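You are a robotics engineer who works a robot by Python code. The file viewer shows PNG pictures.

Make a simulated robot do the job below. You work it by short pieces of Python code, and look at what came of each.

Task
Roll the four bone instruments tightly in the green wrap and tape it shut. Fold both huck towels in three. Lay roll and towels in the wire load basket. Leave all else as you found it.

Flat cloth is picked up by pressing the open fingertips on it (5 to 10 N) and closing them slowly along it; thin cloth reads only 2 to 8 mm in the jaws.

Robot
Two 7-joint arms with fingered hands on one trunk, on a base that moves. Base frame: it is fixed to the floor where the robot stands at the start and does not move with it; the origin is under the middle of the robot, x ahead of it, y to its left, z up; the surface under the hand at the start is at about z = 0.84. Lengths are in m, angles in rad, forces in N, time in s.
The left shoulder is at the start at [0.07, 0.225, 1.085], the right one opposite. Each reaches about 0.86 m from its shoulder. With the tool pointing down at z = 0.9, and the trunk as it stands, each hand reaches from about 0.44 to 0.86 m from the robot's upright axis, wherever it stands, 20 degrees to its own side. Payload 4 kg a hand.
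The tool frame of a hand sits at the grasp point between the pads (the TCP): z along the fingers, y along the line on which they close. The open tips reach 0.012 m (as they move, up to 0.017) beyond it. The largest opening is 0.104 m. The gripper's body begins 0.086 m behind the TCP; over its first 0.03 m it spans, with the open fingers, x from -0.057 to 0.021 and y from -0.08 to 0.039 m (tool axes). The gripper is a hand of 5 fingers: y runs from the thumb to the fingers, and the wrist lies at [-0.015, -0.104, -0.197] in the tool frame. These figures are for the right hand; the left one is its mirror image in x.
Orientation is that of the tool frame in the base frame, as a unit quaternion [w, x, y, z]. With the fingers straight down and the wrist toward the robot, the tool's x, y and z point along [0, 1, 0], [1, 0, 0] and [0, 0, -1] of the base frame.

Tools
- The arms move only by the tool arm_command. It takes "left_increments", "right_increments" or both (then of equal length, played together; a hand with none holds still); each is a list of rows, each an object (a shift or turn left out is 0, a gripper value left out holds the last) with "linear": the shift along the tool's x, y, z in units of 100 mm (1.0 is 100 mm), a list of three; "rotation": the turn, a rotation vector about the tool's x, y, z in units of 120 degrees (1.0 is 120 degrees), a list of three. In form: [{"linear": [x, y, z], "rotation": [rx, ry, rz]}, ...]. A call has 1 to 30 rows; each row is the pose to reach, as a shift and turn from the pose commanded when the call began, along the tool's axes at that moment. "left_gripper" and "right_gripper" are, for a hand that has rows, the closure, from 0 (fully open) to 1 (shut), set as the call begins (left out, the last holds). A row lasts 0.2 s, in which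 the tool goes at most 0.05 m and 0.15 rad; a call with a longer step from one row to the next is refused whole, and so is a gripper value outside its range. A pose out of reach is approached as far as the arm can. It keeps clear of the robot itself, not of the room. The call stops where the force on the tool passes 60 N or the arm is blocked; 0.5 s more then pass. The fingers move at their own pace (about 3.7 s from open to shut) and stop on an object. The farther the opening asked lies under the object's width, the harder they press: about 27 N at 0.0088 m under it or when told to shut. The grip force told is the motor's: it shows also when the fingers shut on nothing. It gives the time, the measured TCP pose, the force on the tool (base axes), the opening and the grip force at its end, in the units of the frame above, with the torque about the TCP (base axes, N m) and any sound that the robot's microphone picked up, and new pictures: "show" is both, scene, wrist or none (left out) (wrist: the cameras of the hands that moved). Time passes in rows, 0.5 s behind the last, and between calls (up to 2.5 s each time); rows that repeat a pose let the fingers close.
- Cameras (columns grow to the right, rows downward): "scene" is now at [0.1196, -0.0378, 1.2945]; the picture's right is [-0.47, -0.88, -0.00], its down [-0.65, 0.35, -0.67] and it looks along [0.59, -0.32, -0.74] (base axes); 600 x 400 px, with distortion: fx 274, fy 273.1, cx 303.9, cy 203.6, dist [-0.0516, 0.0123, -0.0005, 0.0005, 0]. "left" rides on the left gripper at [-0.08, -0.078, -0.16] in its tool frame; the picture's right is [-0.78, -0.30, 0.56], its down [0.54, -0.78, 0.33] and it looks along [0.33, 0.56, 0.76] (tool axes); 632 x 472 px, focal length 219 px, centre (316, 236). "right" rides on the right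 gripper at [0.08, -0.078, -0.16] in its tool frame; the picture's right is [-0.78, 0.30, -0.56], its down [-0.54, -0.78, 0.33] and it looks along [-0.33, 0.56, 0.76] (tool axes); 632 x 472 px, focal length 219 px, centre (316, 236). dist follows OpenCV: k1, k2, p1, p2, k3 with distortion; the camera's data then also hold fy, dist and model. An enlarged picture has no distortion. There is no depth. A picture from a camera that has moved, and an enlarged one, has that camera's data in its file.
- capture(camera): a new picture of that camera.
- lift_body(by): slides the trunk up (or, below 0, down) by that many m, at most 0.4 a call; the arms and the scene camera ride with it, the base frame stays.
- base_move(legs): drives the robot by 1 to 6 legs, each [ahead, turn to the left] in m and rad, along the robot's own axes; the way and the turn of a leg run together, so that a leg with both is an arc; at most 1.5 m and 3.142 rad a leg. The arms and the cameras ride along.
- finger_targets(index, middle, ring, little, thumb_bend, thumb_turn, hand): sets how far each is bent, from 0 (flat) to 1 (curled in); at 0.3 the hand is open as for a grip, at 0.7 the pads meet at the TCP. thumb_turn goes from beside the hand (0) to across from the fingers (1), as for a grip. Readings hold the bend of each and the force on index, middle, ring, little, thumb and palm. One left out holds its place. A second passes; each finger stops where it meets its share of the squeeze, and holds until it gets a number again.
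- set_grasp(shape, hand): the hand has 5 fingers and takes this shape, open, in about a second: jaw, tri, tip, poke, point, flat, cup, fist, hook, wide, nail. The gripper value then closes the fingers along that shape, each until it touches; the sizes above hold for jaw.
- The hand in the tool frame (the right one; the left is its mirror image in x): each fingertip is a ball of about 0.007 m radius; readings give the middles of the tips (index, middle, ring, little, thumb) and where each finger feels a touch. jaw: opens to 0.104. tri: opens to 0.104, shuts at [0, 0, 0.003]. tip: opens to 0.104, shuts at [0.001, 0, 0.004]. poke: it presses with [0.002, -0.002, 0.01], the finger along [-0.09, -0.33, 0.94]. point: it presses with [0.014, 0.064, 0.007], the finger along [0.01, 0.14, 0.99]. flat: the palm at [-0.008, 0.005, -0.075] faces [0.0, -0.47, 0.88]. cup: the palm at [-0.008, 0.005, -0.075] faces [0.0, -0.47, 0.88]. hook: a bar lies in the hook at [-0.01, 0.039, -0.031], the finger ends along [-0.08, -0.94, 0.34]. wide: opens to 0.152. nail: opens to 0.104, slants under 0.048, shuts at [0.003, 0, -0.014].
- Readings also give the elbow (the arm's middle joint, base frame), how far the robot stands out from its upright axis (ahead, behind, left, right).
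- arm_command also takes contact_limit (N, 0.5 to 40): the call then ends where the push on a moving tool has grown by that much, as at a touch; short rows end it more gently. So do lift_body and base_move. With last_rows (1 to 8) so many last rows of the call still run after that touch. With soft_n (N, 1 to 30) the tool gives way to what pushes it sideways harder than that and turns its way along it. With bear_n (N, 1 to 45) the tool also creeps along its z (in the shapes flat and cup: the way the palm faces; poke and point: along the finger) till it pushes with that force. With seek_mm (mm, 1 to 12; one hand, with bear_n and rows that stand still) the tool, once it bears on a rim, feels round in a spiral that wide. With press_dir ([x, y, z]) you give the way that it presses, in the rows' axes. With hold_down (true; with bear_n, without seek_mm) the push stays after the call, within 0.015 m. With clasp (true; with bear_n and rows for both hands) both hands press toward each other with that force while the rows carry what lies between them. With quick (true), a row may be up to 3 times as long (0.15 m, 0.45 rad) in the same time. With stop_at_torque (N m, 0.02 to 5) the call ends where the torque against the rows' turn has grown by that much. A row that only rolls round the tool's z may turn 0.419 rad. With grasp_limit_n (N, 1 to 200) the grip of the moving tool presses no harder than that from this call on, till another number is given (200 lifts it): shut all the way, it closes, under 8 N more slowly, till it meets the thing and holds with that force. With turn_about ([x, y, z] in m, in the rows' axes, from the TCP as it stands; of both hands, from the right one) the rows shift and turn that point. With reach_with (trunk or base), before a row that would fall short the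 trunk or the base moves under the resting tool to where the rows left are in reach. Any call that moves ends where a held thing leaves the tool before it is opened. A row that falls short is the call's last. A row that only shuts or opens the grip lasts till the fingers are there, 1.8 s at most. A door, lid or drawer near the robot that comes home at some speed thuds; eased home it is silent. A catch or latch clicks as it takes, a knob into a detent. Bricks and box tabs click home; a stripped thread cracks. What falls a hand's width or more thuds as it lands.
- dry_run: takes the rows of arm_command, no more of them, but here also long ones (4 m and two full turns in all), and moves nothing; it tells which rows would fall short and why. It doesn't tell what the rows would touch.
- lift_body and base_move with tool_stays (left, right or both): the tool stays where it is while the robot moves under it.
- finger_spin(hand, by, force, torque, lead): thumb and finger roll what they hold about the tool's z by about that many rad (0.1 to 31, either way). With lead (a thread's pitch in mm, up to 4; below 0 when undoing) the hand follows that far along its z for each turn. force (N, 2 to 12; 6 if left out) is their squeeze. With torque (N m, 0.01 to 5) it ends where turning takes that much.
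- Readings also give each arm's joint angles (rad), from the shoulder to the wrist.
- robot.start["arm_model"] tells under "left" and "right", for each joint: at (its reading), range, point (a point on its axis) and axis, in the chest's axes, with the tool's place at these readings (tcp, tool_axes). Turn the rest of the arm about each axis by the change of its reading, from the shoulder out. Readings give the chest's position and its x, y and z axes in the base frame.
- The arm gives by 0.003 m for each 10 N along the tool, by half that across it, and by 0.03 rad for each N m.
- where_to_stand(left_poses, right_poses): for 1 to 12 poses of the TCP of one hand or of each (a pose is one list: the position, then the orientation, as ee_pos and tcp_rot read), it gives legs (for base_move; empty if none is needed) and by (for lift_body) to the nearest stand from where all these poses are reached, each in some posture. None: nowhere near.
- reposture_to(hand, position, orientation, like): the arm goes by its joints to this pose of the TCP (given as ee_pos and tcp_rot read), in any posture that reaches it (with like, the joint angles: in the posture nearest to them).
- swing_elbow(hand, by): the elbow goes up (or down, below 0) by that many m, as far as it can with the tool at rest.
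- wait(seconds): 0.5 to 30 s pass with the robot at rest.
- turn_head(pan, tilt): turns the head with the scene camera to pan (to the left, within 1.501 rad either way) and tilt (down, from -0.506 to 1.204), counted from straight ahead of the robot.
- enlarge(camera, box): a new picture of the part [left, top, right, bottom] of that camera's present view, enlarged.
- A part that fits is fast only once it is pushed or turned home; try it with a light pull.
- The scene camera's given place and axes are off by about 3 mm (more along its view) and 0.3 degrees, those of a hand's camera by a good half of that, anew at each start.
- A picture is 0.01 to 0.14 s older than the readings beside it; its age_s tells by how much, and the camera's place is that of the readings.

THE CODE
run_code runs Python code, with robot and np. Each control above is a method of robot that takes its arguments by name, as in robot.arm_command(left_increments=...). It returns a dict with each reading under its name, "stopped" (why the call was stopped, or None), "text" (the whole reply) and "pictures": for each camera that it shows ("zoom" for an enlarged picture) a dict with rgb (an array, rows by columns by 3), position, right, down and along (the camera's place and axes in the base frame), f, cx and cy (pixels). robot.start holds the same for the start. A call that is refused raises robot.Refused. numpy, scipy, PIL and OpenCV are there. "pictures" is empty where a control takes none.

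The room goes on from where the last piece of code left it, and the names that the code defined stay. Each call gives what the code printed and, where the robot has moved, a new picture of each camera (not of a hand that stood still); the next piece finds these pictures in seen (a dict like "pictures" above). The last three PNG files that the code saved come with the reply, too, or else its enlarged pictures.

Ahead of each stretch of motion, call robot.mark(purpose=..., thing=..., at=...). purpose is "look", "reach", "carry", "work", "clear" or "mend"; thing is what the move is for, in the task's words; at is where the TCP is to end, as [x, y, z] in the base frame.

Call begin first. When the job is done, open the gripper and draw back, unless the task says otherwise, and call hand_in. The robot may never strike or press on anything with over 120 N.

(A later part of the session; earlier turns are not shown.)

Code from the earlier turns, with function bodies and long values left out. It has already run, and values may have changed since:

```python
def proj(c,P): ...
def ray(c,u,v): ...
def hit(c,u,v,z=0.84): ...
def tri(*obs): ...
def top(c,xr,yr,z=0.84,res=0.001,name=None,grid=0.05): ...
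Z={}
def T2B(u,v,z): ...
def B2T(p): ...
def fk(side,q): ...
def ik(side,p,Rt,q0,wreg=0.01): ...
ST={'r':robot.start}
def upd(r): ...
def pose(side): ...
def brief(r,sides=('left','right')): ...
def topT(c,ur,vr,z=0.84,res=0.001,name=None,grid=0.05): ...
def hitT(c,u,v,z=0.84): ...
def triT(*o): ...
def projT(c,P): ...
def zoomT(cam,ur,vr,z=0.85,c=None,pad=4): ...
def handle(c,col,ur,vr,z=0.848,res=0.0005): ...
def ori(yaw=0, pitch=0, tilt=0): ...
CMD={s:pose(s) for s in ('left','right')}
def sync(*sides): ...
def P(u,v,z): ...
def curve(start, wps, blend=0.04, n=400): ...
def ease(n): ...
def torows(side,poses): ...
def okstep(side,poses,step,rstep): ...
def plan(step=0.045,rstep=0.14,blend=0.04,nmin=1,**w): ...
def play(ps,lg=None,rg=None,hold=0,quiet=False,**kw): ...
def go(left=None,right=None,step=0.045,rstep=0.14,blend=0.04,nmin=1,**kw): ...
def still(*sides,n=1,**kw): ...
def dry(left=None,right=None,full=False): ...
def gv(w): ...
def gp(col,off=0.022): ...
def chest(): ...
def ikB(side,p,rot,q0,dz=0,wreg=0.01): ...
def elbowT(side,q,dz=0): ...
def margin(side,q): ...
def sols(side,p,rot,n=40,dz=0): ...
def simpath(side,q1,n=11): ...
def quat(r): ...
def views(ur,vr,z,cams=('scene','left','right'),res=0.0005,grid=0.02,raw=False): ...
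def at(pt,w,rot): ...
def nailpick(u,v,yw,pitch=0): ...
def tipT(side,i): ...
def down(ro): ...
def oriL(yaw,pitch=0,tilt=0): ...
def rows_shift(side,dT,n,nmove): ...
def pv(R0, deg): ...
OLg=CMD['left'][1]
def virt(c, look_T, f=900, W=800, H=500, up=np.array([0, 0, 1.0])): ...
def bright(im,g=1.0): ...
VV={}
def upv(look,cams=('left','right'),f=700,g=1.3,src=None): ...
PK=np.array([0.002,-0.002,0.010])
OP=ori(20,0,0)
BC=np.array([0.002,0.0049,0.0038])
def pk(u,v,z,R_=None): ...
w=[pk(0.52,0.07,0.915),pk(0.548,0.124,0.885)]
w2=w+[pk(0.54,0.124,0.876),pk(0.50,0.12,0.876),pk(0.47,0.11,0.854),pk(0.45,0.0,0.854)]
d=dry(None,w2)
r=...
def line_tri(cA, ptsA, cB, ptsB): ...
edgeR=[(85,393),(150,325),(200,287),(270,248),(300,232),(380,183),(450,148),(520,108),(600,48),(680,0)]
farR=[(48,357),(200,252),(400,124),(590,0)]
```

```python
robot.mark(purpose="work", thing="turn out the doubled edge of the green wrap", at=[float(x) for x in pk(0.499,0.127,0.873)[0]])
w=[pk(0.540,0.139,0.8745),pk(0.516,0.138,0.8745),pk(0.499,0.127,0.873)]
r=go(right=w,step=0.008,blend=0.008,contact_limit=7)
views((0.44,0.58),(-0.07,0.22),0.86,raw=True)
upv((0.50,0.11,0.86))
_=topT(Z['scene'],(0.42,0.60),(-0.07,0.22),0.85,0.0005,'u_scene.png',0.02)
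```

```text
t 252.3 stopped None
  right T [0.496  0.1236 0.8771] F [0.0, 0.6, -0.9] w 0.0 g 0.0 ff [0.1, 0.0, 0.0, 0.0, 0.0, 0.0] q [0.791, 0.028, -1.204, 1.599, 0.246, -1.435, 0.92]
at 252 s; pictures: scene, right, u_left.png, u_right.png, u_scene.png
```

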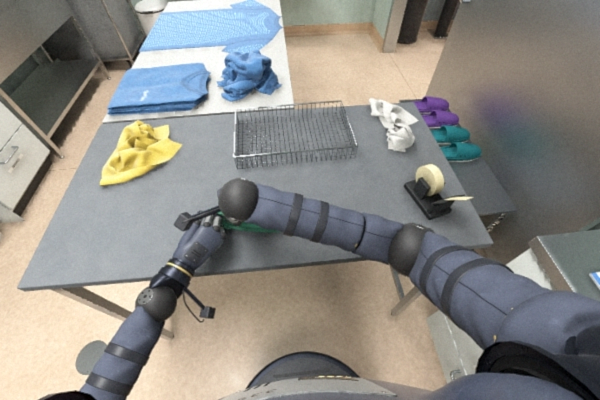

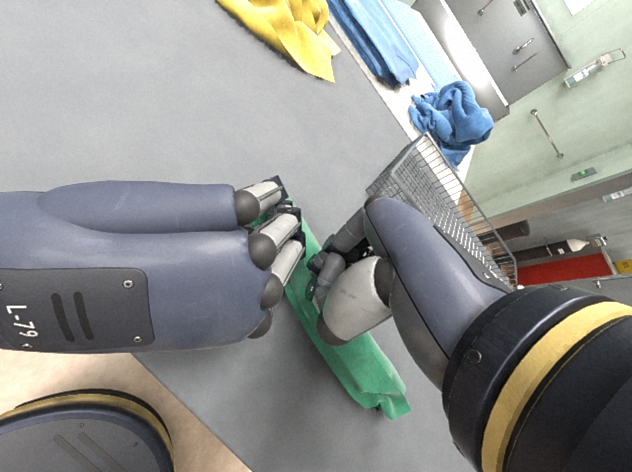

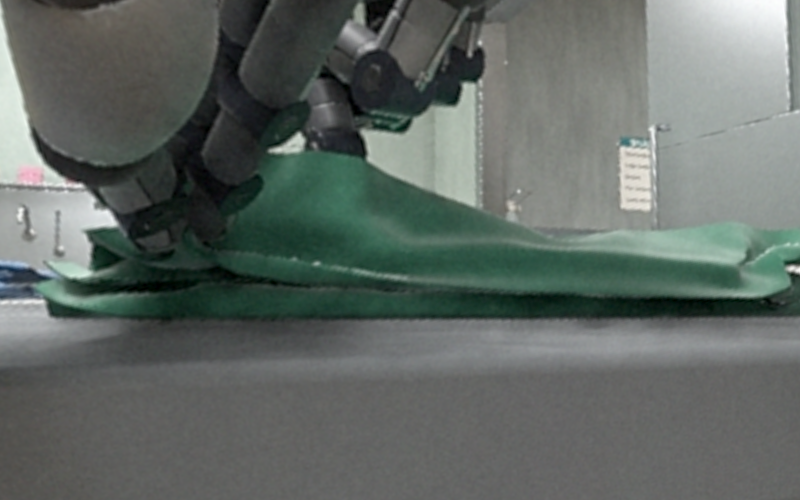

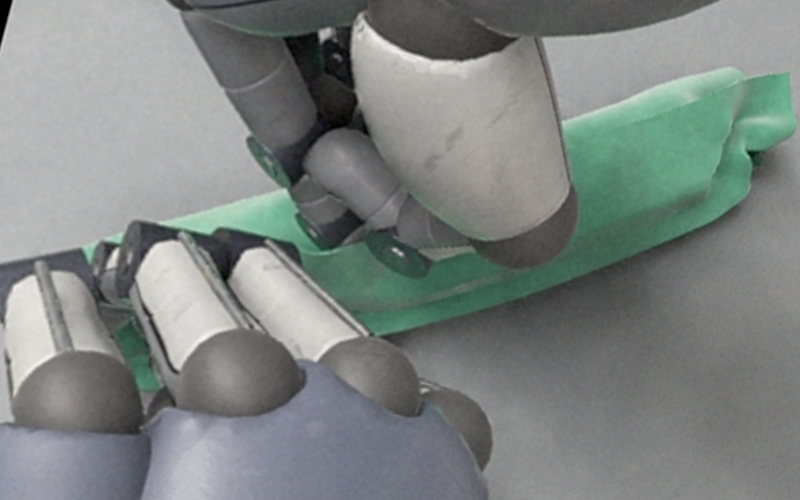

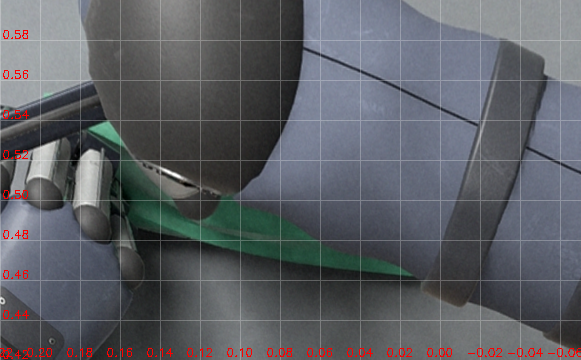

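```python
robot.mark(purpose="clear", thing="left corner of the green wrap", at=[float(x) for x in P(0.45,0.235,0.925)])
r=go(left=[(P(0.486,0.174,0.868),pv(OLg,60))],step=0.002,lg=gv(0.014))
wl=[(P(0.462,0.185,0.872),pv(OLg,57)),(P(0.44,0.22,0.895),pv(OLg,45)),(P(0.45,0.245,0.925),pv(OLg,30))]
r=go(left=wl,step=0.025,blend=0.02)
robot.mark(purpose="work", thing="turn out the doubled edge of the green wrap", at=[float(x) for x in pk(0.452,0.118,0.8535)[0]])
w=[pk(0.484,0.124,0.864),pk(0.468,0.121,0.855),pk(0.452,0.118,0.8535)]
r=go(right=w,step=0.008,blend=0.008,contact_limit=7)
views((0.42,0.56),(-0.07,0.22),0.85,raw=True)
upv((0.48,0.09,0.85))
_=topT(Z['scene'],(0.40,0.58),(-0.07,0.22),0.85,0.0005,'u_scene.png',0.02)
```

```text
t 253.8 stopped None
  left T [0.4863 0.1737 0.8686] F [-1.5, 1.6, 1.1] w 0.014 g 0.0 ff [0.1, 0.1, 0.0, 0.0, 0.1, 0.0] q [-0.302, 0.517, -0.269, 1.962, -0.972, 0.075, 0.621]
t 255.6 stopped None
  left T [0.45   0.2461 0.9249] F [-2.1, 0.8, 2.0] w 0.014 g 0.0 ff [0.0, 0.0, 0.0, 0.1, 0.0, 0.1] q [0.246, 1.41, -0.838, 2.265, 0.087, -0.332, 0.628]
t 258.2 stopped None
  right T [0.4491 0.1144 0.8573] F [-0.1, 1.4, -0.3] w 0.0 g 0.1 ff [0.1, 0.1, 0.0, 0.1, 0.0, 0.0] q [0.7, 0.077, -1.257, 1.733, 0.164, -1.484, 0.981]
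at 258 s; pictures: scene, right, left, u_left.png, u_right.png, u_scene.png
```

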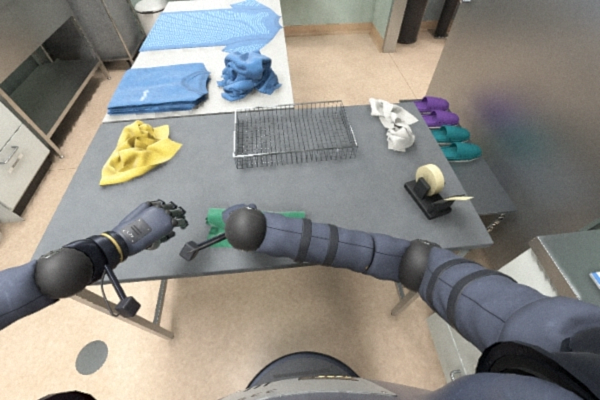

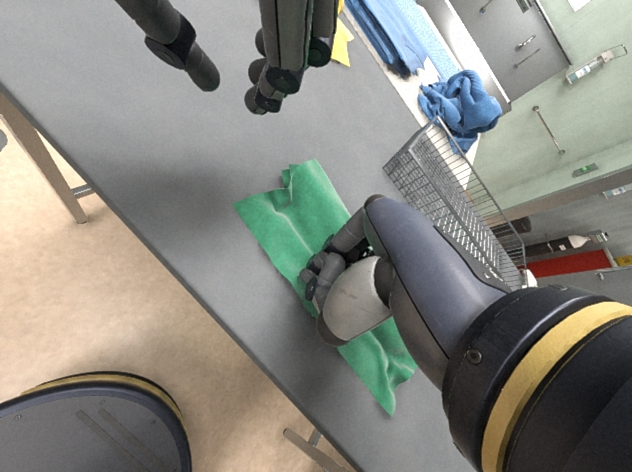

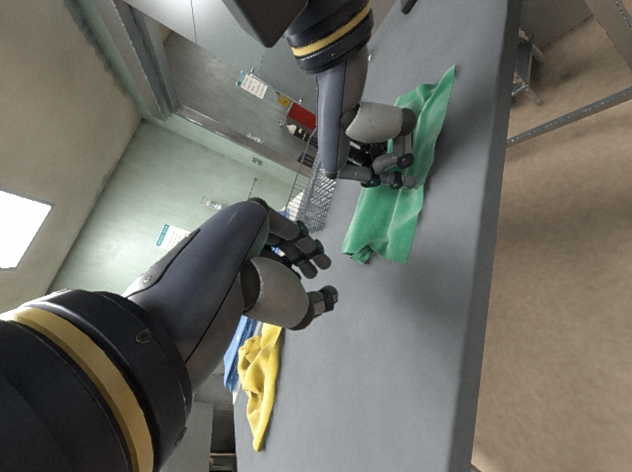

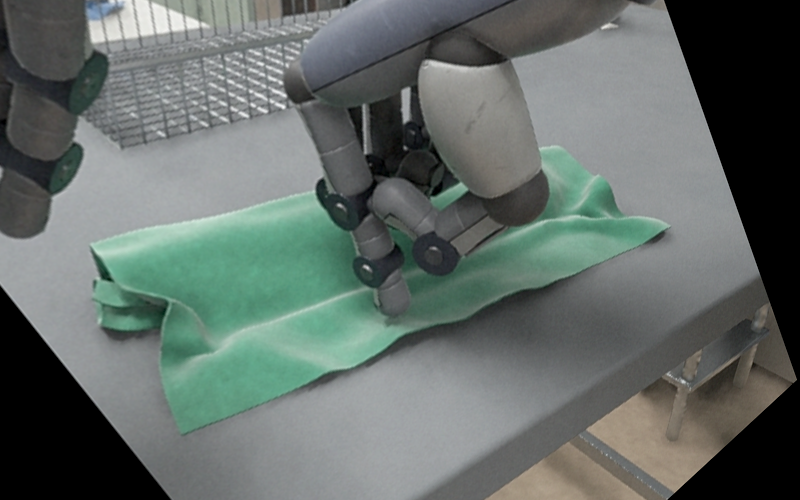

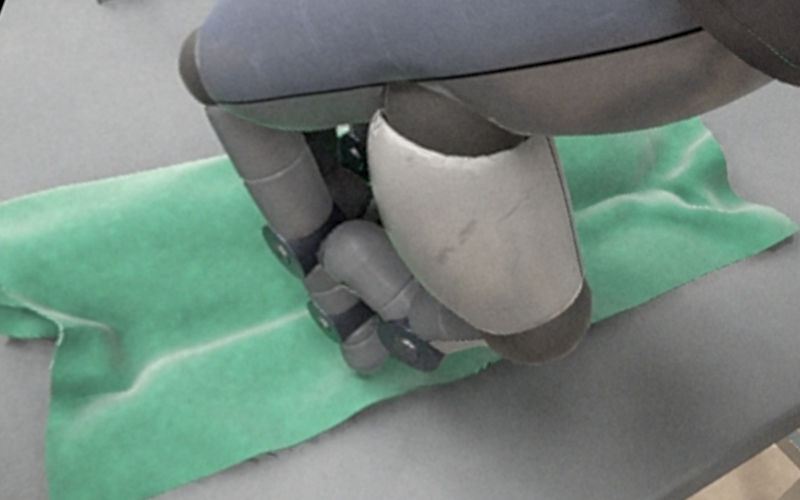

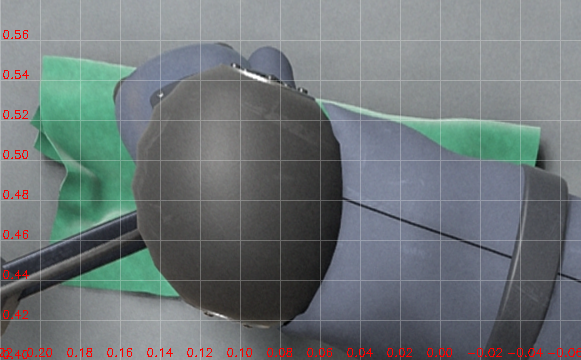

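```python
import inspect
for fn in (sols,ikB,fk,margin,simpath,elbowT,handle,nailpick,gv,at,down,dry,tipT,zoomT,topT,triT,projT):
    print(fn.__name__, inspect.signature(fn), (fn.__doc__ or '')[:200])
am=robot.start['arm_model']
print({k:(v if k!='joints' else [j['range'] for j in v]) for k,v in am['right'].items()} if isinstance(am['right'],dict) else am['right'])
print(ST['r'].keys())
for a in [(0,30,0),(0,0,20),(30,30,0),(0,30,20),(30,0,20)]:
    M=ori(*a).as_matrix(); print(a,[np.round(B2T(M[:,i]),2) for i in range(3)])
```

```text
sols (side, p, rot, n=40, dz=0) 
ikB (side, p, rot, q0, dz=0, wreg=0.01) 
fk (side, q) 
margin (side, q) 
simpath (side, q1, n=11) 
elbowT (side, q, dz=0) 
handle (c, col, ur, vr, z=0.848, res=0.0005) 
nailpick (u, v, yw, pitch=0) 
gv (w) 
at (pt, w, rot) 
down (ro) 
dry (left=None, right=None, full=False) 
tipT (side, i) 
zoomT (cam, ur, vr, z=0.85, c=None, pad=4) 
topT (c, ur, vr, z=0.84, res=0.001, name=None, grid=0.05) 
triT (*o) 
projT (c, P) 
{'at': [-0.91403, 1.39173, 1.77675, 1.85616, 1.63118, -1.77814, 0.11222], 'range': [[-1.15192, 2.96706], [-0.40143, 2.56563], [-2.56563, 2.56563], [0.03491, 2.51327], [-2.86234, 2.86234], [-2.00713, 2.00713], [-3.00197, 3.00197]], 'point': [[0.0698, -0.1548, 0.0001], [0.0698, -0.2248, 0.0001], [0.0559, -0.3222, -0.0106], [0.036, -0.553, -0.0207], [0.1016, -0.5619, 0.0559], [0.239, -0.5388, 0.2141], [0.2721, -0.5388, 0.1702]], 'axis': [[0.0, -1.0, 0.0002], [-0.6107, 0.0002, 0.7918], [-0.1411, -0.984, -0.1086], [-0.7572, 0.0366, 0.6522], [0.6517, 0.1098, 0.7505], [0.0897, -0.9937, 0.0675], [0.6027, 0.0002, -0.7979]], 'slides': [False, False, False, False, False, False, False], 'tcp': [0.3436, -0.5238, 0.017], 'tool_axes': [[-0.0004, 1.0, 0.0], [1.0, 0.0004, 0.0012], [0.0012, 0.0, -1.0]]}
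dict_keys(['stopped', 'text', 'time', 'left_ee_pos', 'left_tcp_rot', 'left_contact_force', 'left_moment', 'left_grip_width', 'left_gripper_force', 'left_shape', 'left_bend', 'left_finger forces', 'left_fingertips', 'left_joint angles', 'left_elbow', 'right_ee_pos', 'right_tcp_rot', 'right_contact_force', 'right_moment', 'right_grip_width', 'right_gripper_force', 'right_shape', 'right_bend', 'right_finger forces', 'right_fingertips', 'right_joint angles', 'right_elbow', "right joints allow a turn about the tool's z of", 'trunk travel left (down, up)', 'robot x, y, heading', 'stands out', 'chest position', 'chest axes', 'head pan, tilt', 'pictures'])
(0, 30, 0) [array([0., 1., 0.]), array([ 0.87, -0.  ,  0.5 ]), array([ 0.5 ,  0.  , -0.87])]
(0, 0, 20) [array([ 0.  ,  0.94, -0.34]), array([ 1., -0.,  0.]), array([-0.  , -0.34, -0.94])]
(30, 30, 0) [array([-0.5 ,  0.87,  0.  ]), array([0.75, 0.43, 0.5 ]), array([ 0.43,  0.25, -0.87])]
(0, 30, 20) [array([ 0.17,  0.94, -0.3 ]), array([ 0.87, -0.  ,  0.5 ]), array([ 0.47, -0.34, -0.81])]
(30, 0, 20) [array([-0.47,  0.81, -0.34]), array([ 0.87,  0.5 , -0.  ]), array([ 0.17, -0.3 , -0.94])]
at 258 s; pictures: none, as the robot has not moved
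```

```python
import io,contextlib
def dq(left=None,right=None):
    with contextlib.redirect_stdout(io.StringIO()):
        d=dry(left,right)
    return d['text'].split('\n')[0][:260]
YW=-7
for side,v,tl in (('right',0.06,-10),('left',0.11,10)):
    for pt in (-90,-75,-60,-45,60,75,90):
        w=[(P(0.52,v,0.91),ori(YW,0,tl)),(P(0.52,v,0.91),ori(YW,pt/2,tl)),(P(0.52,v,0.91),ori(YW,pt,tl))]
        print(side,pt,dq(w,None) if side=='left' else dq(None,w))
```

```text
right -90 right hand would fall short: row 14, 15, 16, 17 (row 14: the arm is stretched; short by 0.001 m and 0.087 rad; no clear posture reaches the last pose from here; it does with the base 0.1 m ahead and 0.0 to the left and the trunk moved by -0.15; with reach_with
right -75 right hand would fall short: row 14, 15 (row 14: the arm is stretched; short by 0.001 m and 0.07 rad; the last pose is in reach with the trunk moved by -0.15 m; with reach_with the robot looks for a place from which the rows are in reach)
right -60 every row is in reach
right -45 every row is in reach
right 60 every row is in reach
right 75 every row is in reach
right 90 every row is in reach
left -90 left hand would fall short: row 19, 20, 21 (row 19: the arm is stretched; short by 0.001 m and 0.105 rad; no clear posture reaches the last pose from here; it does with the base 0.1 m ahead and 0.0 to the left; it does with the tool turned by [-0.105, -0.506, 
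left -75 every row is in reach
left -60 every row is in reach
left -45 every row is in reach
left 60 every row is in reach
left 75 every row is in reach
left 90 every row is in reach
at 258 s; pictures: scene
```

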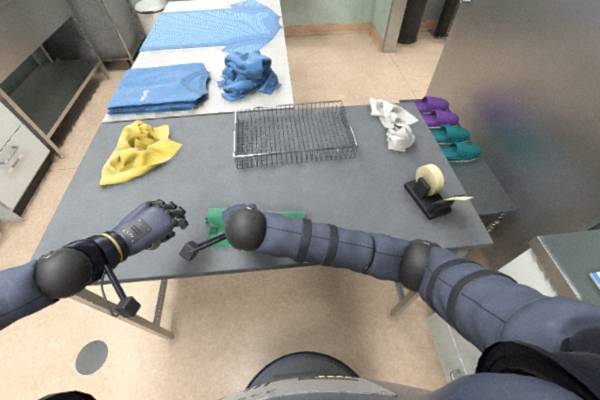

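```python
robot.mark(purpose="reach", thing="the roll in the green wrap", at=[float(x) for x in P(0.505,0.062,0.92)])
r=go(right=[(P(0.455,0.105,0.89),ori(15,0,0)),(P(0.505,0.062,0.92),ori(-7,6,-6))],step=0.03,blend=0.02)
r=upd(robot.set_grasp(shape='jaw',hand='right')); sync(); brief(r)
views((0.42,0.56),(-0.07,0.22),0.85,raw=True)
upv((0.49,0.08,0.85))
_=topT(Z['right'],(0.40,0.58),(-0.07,0.22),0.85,0.0005,'u_top.png',0.02)
```

```text
t 259.6 stopped None
  right T [0.506  0.062  0.9199] F [-1.5, 2.8, -1.9] w 0.0 g 0.1 ff [0.0, 0.0, 0.1, 0.0, 0.0, 0.1] q [0.717, 0.086, -1.112, 1.799, 0.002, -1.705, 1.26]
t 260.5 stopped None
  left T [0.4503 0.2458 0.925 ] F [-2.0, 0.7, 2.0] w 0.014 g 0.0 ff [0.1, 0.0, 0.0, 0.1, 0.1, 0.0] q [0.244, 1.408, -0.836, 2.265, 0.084, -0.332, 0.63]
  right T [0.5058 0.0624 0.9198] F [-1.4, 2.8, -1.9] w 0.0952 g 0.0 ff [0.0, 0.1, 0.1, 0.1, 0.0, 0.1] q [0.717, 0.086, -1.112, 1.799, 0.002, -1.705, 1.258]
at 262 s; pictures: scene, right, u_left.png, u_right.png, u_top.png
```

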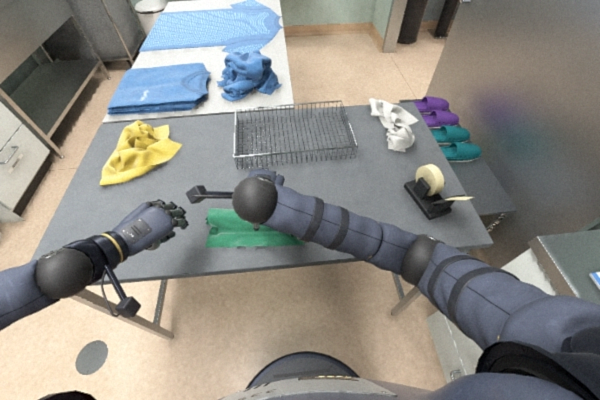

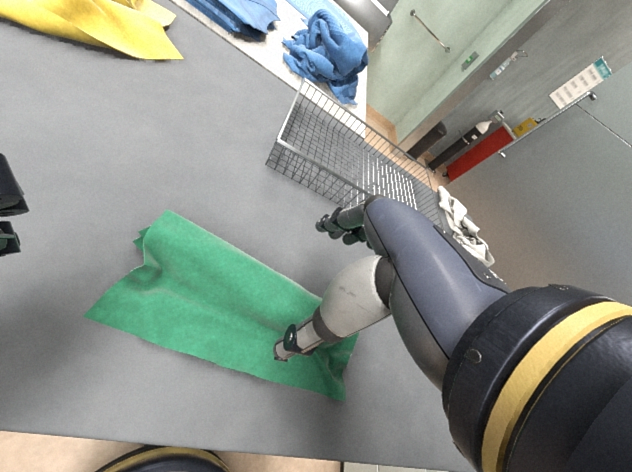

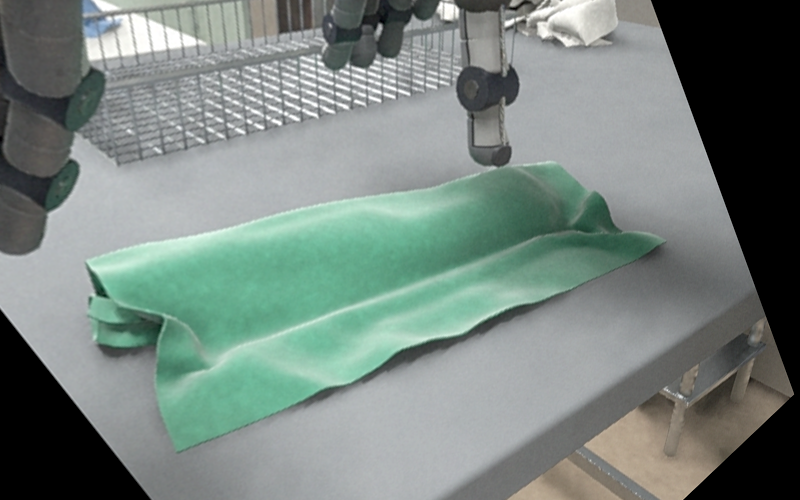

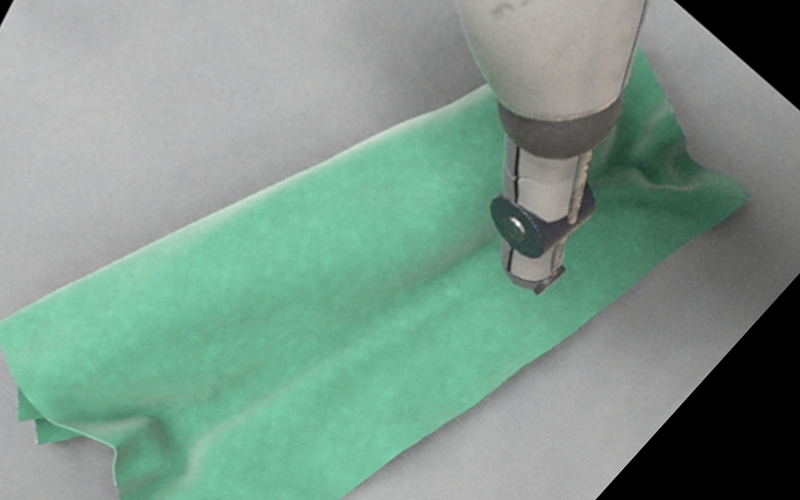

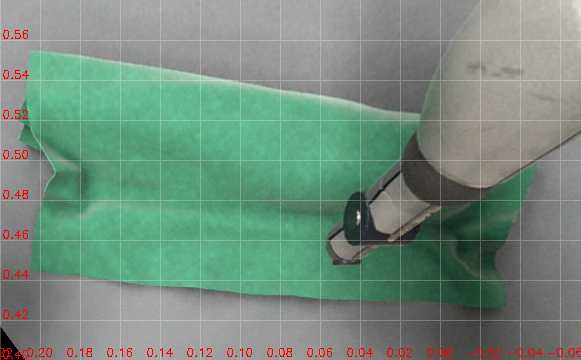

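```python
YW=-8.5
G1=ori(YW,2,-4)
robot.mark(purpose="reach", thing="the roll in the green wrap", at=[float(x) for x in P(0.506,0.066,0.8535)])
r=go(right=[(P(0.506,0.066,0.885),G1)],step=0.008,rg=gv(0.064))
r=go(right=[(P(0.506,0.066,0.8533),G1)],step=0.006,contact_limit=6)
print([np.round(tipT('right',i),4) for i in range(5)])
views((0.42,0.56),(-0.07,0.22),0.85,raw=True)
upv((0.50,0.07,0.85),f=1000)
```

```text
t 263.7 stopped None
  right T [0.506  0.0662 0.8848] F [-1.4, 0.7, 0.8] w 0.064 g 0.1 ff [0.0, 0.0, 0.1, 0.0, 0.1, 0.0] q [0.698, 0.059, -1.122, 1.695, 0.023, -1.677, 1.288]
t 265.5 stopped None
  right T [0.5066 0.0668 0.8536] F [-2.7, 0.1, 0.8] w 0.064 g 0.1 ff [0.0, 0.0, 0.0, 0.0, 0.1, 0.0] q [0.66, 0.065, -1.143, 1.639, -0.012, -1.599, 1.307]
[array([0.5457, 0.067 , 0.8518]), array([0.5439, 0.0499, 0.8496]), array([0.5427, 0.0337, 0.8524]), array([0.5384, 0.0202, 0.8635]), array([0.4678, 0.0733, 0.849 ])]
at 265 s; pictures: scene, right, v_right.png, u_left.png, u_right.png
```

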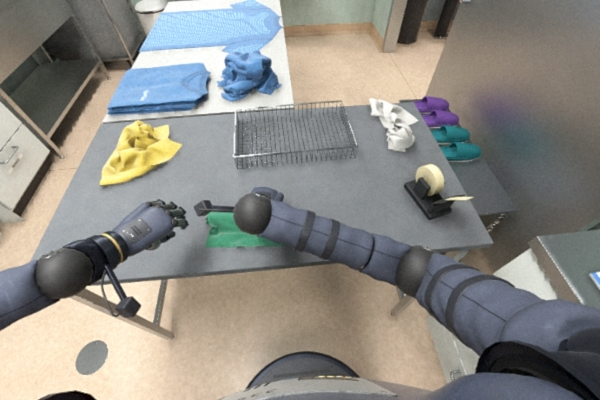

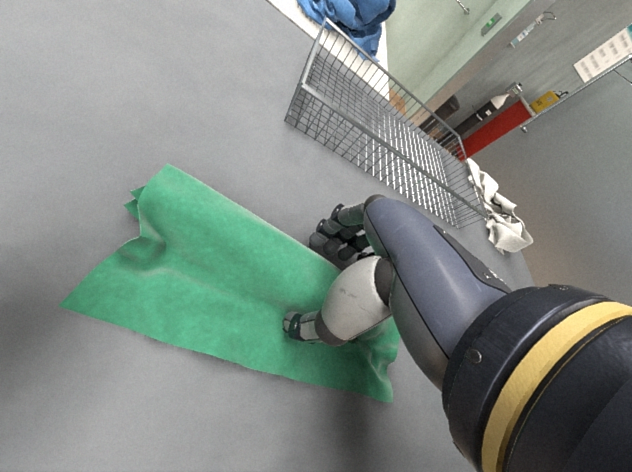

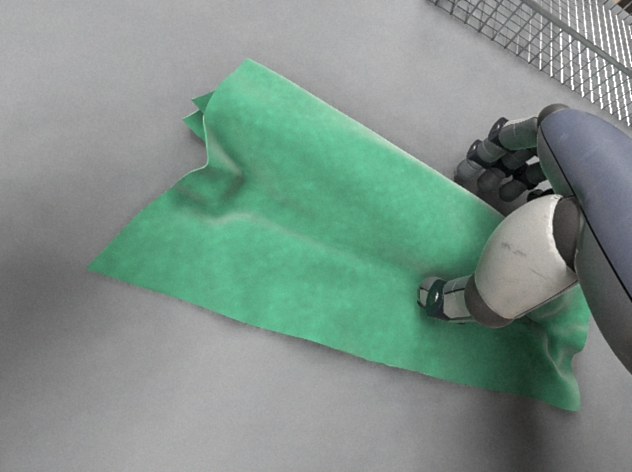

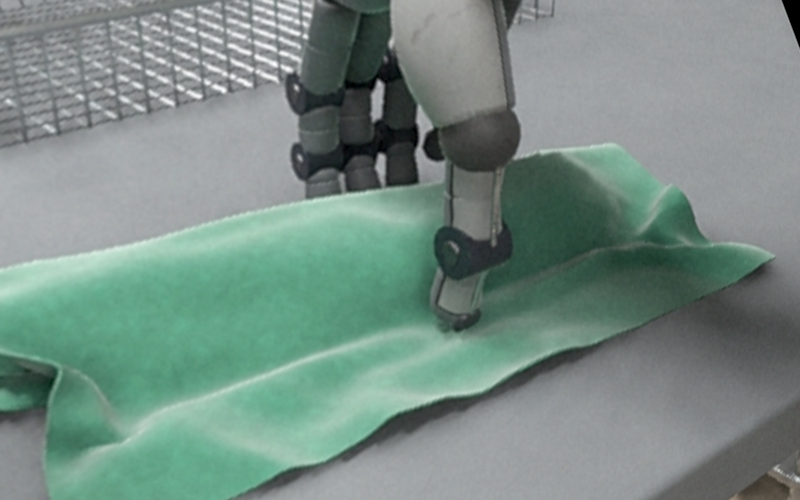

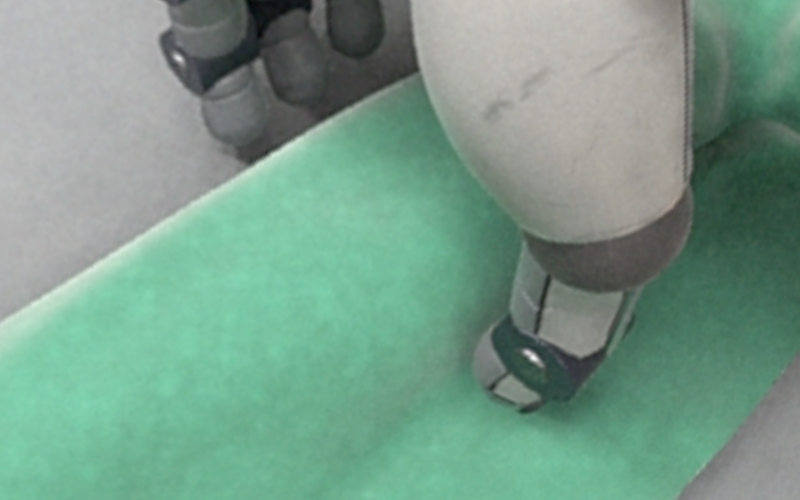

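```python
robot.mark(purpose="work", thing="grip the roll", at=[float(x) for x in P(0.506,0.066,0.8535)])
r=still('right',n=7,rg=1,grasp_limit_n=12)
print([np.round(tipT('right',i),4) for i in range(5)], ST['r']['right_bend'])
views((0.42,0.56),(-0.07,0.22),0.85,raw=True)
upv((0.50,0.07,0.85),f=800)
```

```text
t 269.6 stopped None
  right T [0.5055 0.0674 0.8562] F [-1.4, 0.4, 4.2] w 0.0268 g 5.5 ff [0.6, 1.2, 0.0, 0.0, 0.0, 0.0] q [0.663, 0.061, -1.143, 1.641, -0.012, -1.609, 1.306]
[array([0.516 , 0.0734, 0.8527]), array([0.5124, 0.0549, 0.8517]), array([0.5076, 0.0393, 0.8544]), array([0.5413, 0.017 , 0.8662]), array([0.4654, 0.0756, 0.8517])] [0.67, 0.69, 0.7, 0.44, 0.52, 0.99]
at 270 s; pictures: scene, right, v_right.png, u_left.png, u_right.png
```

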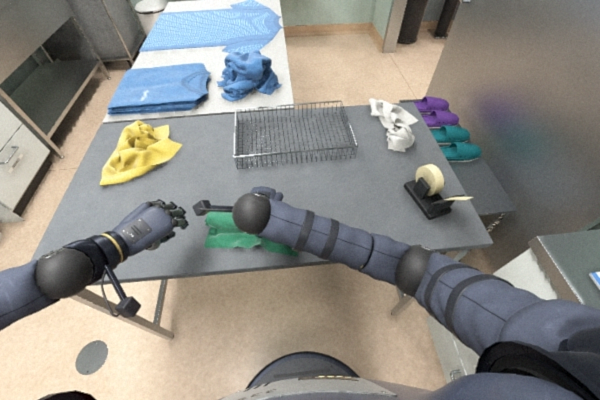

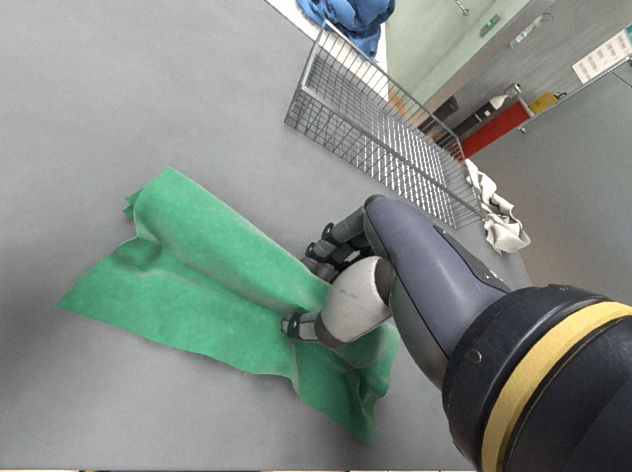

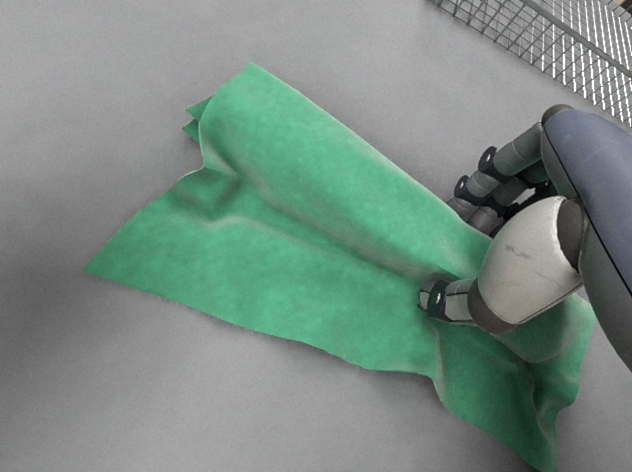

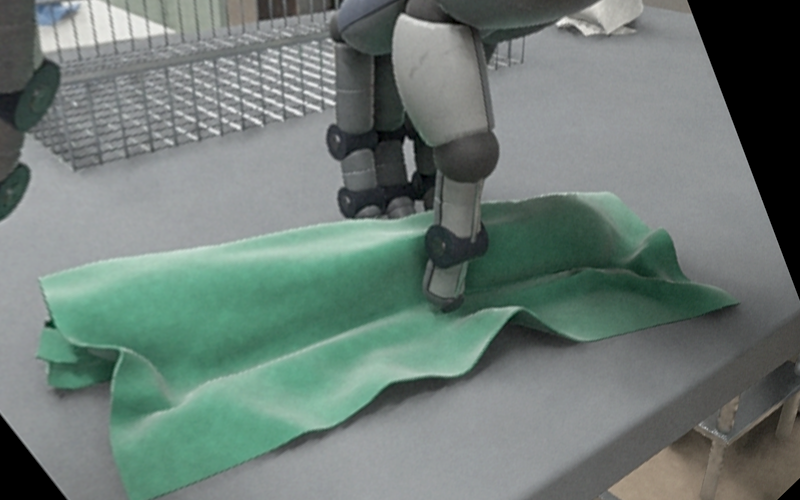

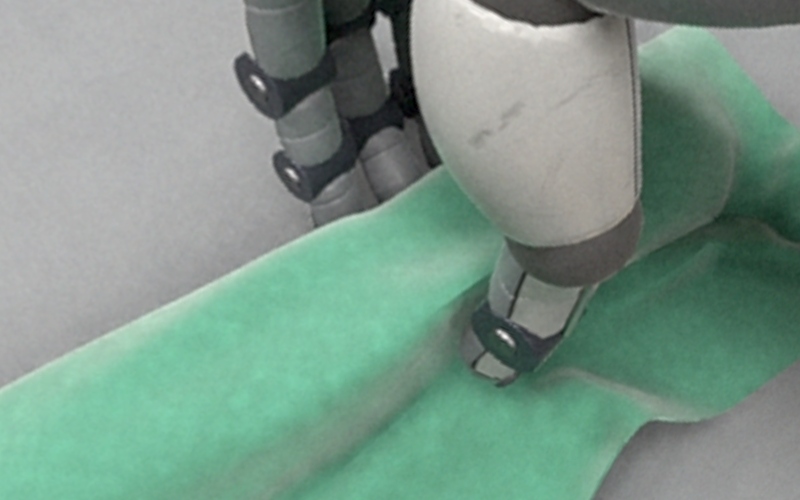

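```python
print(ST['r']['text'])
_=topT(Z['right'],(0.40,0.58),(-0.07,0.22),0.858,0.0005,'u_top.png',0.02)
_=topT(Z['left'],(0.40,0.58),(-0.07,0.22),0.858,0.0005,'u_top2.png',0.02)
```

```text
time: 269.6
left_ee_pos: [0.4985, 0.1191, 0.9253]
left_tcp_rot: [0.129, 0.941, 0.207, 0.236]
left_contact_force: [-1.0, -0.7, 3.4]
left_mean force: [-1.82, 0.48, 2.41]
left_moment: [0.42, 0.04, 0.42]
left_grip_width: 0.014
left_gripper_force: 0.1
left_shape: jaw
left_bend: [0.64, 0.65, 0.64, 0.65, 0.64, 1.0]
left_finger forces: [0.1, 0.1, 0.0, 0.0, 0.1, 0.1]
left_fingertips: [[-0.006, 0.0154, 0.0043], [0.0111, 0.0141, 0.0039], [0.0274, 0.0144, -0.0001], [0.0426, 0.0161, -0.0114], [-0.0004, -0.0152, 0.0027]]
left_joint angles: [0.244, 1.407, -0.836, 2.265, 0.084, -0.332, 0.63]
left_elbow: [0.241, 0.503, 1.173]
right_ee_pos: [0.5055, -0.0675, 0.8562]
right_tcp_rot: [-0.004, 0.837, 0.545, 0.042]
right_contact_force: [-1.4, 0.4, 4.2]
right_mean force: [-1.91, 0.0, 2.7]
right_moment: [0.0, -0.22, -0.27]
right_grip_width: 0.0268
right_gripper_force: 5.5
right_shape: jaw
right_bend: [0.67, 0.69, 0.7, 0.44, 0.52, 0.99]
right_finger forces: [0.6, 1.2, 0.0, 0.0, 0.0, 0.0]
right_fingertips: [[0.0072, 0.0093, 0.0044], [-0.0116, 0.0085, 0.004], [-0.0275, 0.0063, 0.0], [-0.0436, 0.0434, -0.0116], [0.0018, -0.041, 0.003]]
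right_touch: [[0.0071, 0.0038, 0.0065], [-0.0108, 0.0035, 0.0054], -, -, -]
right_joint angles: [0.663, 0.061, -1.143, 1.641, -0.012, -1.609, 1.306]
right_elbow: [0.21, -0.293, 0.981]
right joints allow a turn about the tool's z of: [0.698, -3.491]
trunk travel left (down, up): [-0.73, 0.21]
robot x, y, heading: [-0.0006, 0.0019, -0.265]
stands out: [0.55, 0.27, 0.62, 0.31]
chest position: [-0.0003, 0.0003, 1.236]
chest axes: [[0.9646, -0.2638, 0.0004], [0.2638, 0.9646, -0.0001], [-0.0003, 0.0002, 1.0]]
head pan, tilt: [-0.101, 0.948]
at 270 s; pictures: u_top.png, u_top2.png
```

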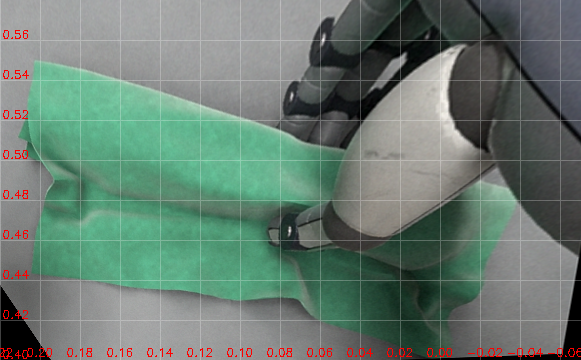

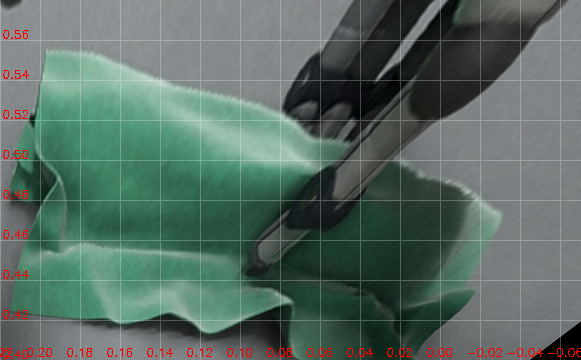

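```python
sync()
p0,R0=pose('right')
piv=P(0.491,0.070,0.852)
loc=R0.inv().apply(piv-p0)
G1=ori(-14,-1,-3)
tgt=at(loc,P(0.490,0.070,0.8515),G1)
print(np.round(B2T(tgt[0]),4))
r=go(right=[tgt],step=0.002,rstep=0.03,rg=0.97,grasp_limit_n=12,hold=3)
print([np.round(tipT('right',i),4) for i in range(5)], ST['r']['right_bend'],ST['r'].get('right_touch'))
views((0.42,0.56),(-0.07,0.22),0.85,raw=True)
upv((0.49,0.07,0.85),f=800)
```

```text
[0.5035 0.0637 0.8553]
t 273.8 stopped None
  right T [0.5034 0.0635 0.8555] F [-1.2, 1.0, 9.2] w 0.0264 g 12.1 ff [0.7, 2.4, 0.0, 0.1, 0.3, 0.0] q [0.618, -0.002, -1.094, 1.606, -0.103, -1.717, 1.47]
[array([0.5147, 0.0663, 0.8511]), array([0.5071, 0.05  , 0.8502]), array([0.5003, 0.0349, 0.8523]), array([0.5262, 0.0056, 0.8624]), array([0.4659, 0.0795, 0.852 ])] [0.68, 0.69, 0.7, 0.44, 0.5, 0.99] [[0.0058, 0.0037, 0.0073], [-0.0109, 0.0028, 0.0057], None, None, None]
at 274 s; pictures: scene, right, v_right.png, u_left.png, u_right.png
```

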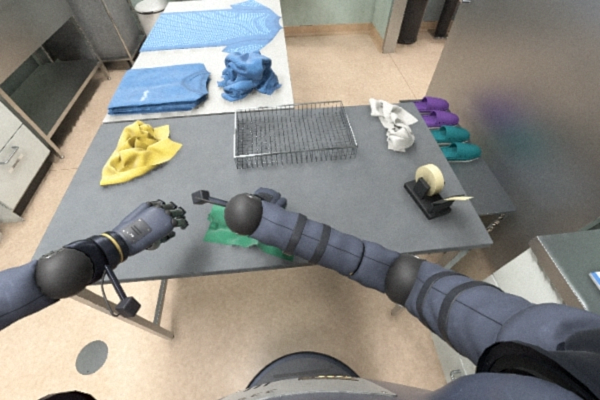

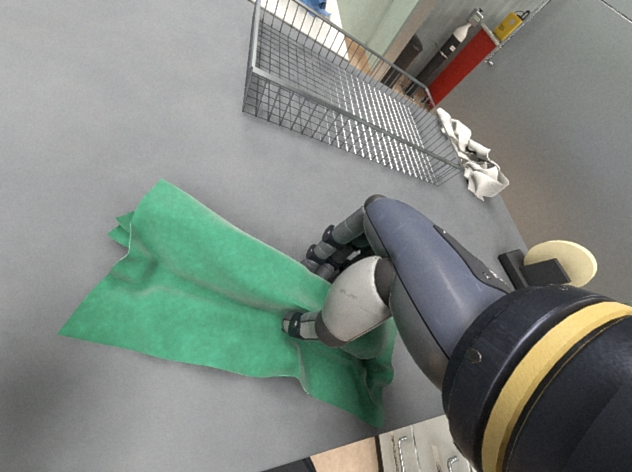

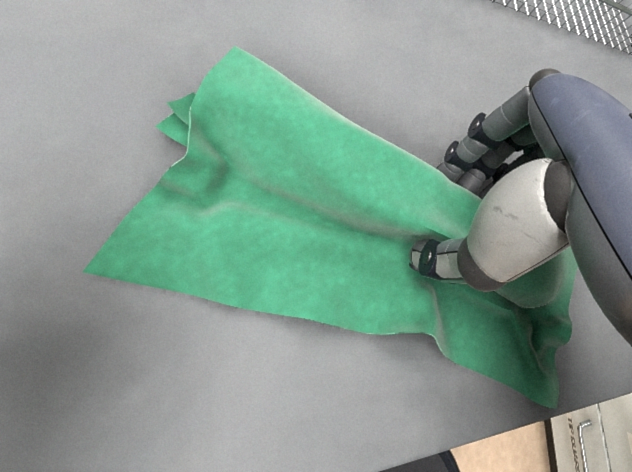

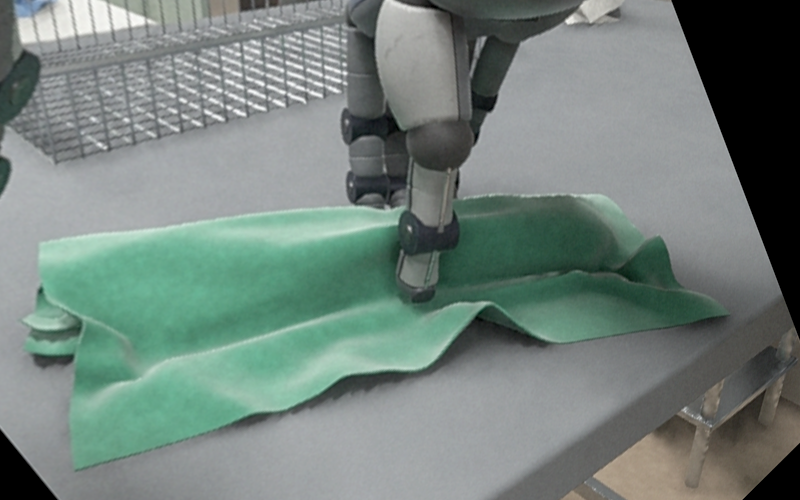

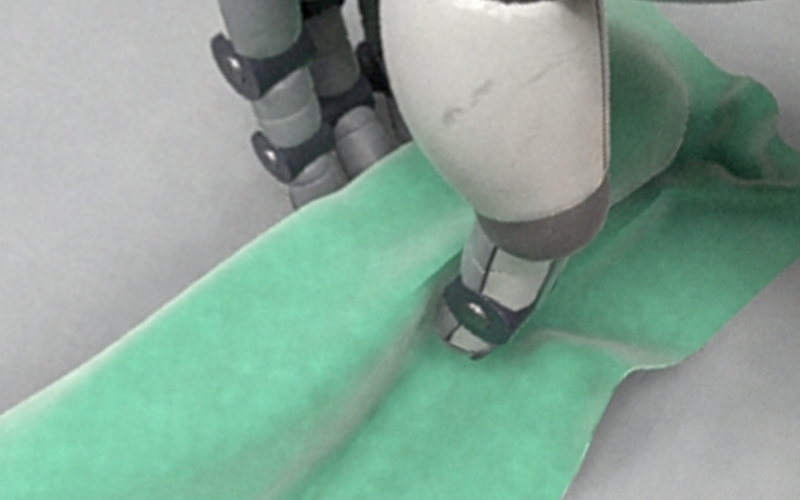

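```python
sync()
p0,R0=pose('right')
GL=R0.inv().apply(P(0.490,0.071,0.853)-p0); print(GL)
def gR(u,v,z,yaw,pitch,tilt): return at(GL,P(u,v,z),ori(yaw,pitch,tilt))
robot.mark(purpose="work", thing="wind the roll on", at=[float(x) for x in gR(0.495,0.071,0.867,-14,-5,-3)[0]])
r=go(right=[gR(0.495,0.071,0.867,-14,-5,-3)],step=0.003,rstep=0.03,hold=1)
print([np.round(tipT('right',i),4) for i in range(5)], ST['r']['right_bend'],ST['r'].get('right_touch'))
views((0.42,0.56),(-0.07,0.22),0.85,raw=True)
upv((0.49,0.07,0.85),f=800)
```

```text
[ 0.0015 -0.0153  0.0025]
t 276.9 stopped None
  right T [0.5073 0.0595 0.8678] F [-2.4, 0.6, 4.0] w 0.01 g 5.6 ff [0.2, 2.3, 0.0, 0.0, 0.3, 0.0] q [0.738, -0.016, -1.126, 1.543, 0.087, -1.852, 1.744]
[array([0.5084, 0.0647, 0.867 ]), array([0.5024, 0.0504, 0.8618]), array([0.4963, 0.0343, 0.8634]), array([ 0.5157, -0.0025,  0.8692]), array([0.4827, 0.078 , 0.8668])] [0.71, 0.71, 0.7, 0.44, 0.55, 1.0] [None, [-0.0112, -0.0014, 0.0091], None, None, None]
at 279 s; pictures: scene, right, v_right.png, u_left.png, u_right.png
```

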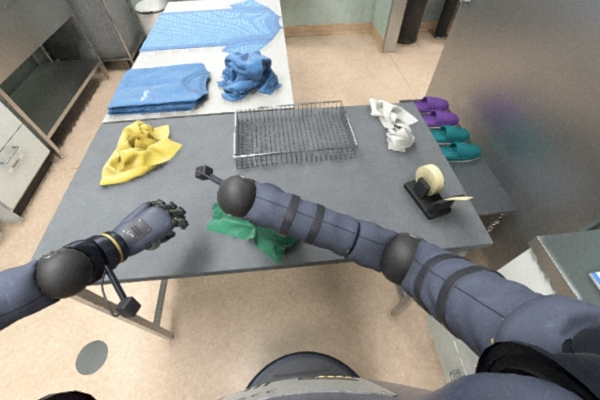

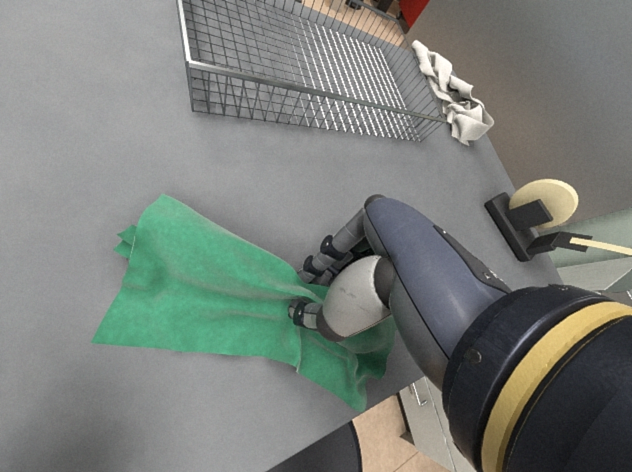

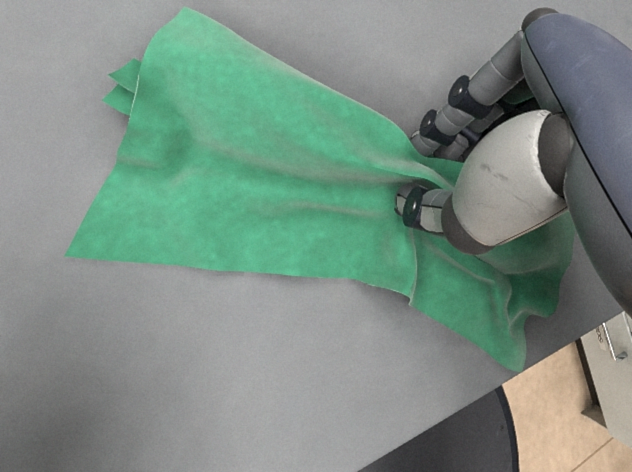

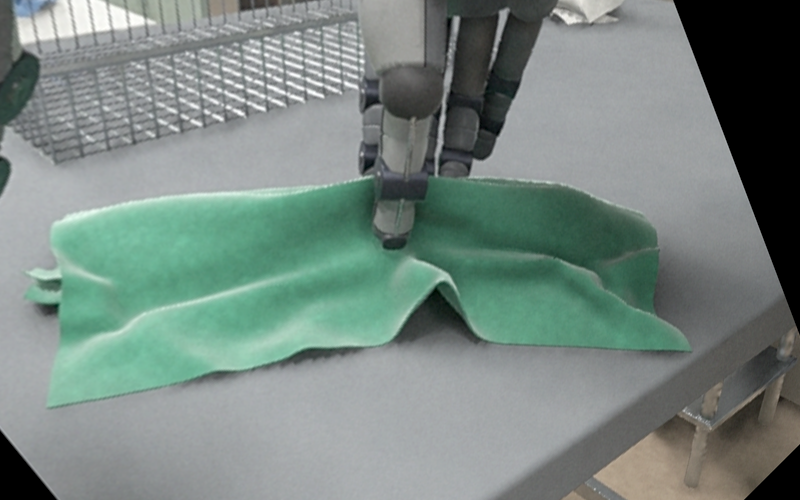

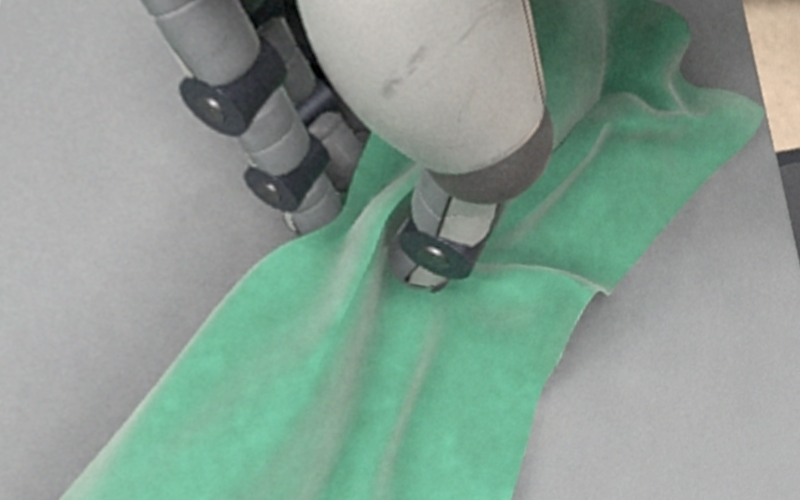

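```python
print(ST['r']['text'][ST['r']['text'].find('right_ee_pos'):])
def ypt(R_):
    M=R_.as_matrix(); y=B2T(M[:,1]); x=B2T(M[:,0])
    yaw=np.degrees(np.arctan2(y[1],y[0])); pitch=np.degrees(np.arcsin(y[2]))
    R0=ori(yaw,pitch,0); t=(R0.inv()*R_).as_rotvec()
    return np.round([yaw,pitch,np.degrees(t[1])],1)
print(ypt(pose('right')[1]),ypt(CMD['right'][1]), ypt(ori(-14,-5,-3)))
_=topT(Z['right'],(0.38,0.58),(-0.07,0.22),0.855,0.0005,'u_top.png',0.02)
_=topT(Z['scene'],(0.38,0.58),(-0.07,0.22),0.855,0.0005,'u_top2.png',0.02)
```

```text
right_ee_pos: [0.5052, -0.0756, 0.8678]
right_tcp_rot: [-0.066, 0.943, 0.323, 0.051]
right_contact_force: [-2.4, 0.6, 4.0]
right_moment: [-0.17, -0.77, -0.13]
right_grip_width: 0.01
right_gripper_force: 5.6
right_shape: jaw
right_bend: [0.71, 0.71, 0.7, 0.44, 0.55, 1.0]
right_finger forces: [0.2, 2.3, 0.0, 0.0, 0.3, 0.0]
right_fingertips: [[0.0046, -0.0022, 0.0017], [-0.011, 0.002, 0.0044], [-0.0271, 0.0065, 0.0], [-0.0436, 0.0434, -0.0116], [-0.0004, -0.0306, 0.0038]]
right_touch: [-, [-0.0112, -0.0014, 0.0091], -, -, -]
right_joint angles: [0.738, -0.016, -1.126, 1.543, 0.087, -1.852, 1.744]
right_elbow: [0.234, -0.274, 0.998]
right joints allow a turn about the tool's z of: [0.349, -4.538]
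trunk travel left (down, up): [-0.731, 0.209]
robot x, y, heading: [-0.0006, 0.0019, -0.265]
stands out: [0.55, 0.27, 0.62, 0.31]
chest position: [-0.0004, 0.0002, 1.2361]
chest axes: [[0.9646, -0.2638, 0.0004], [0.2638, 0.9646, 0.0], [-0.0004, 0.0001, 1.0]]
head pan, tilt: [-0.101, 0.948]
[-36.6  -5.2   1.2] [-36.6  -4.9   1. ] [-36.6  -4.9   1. ]
at 279 s; pictures: u_top.png, u_top2.png
```

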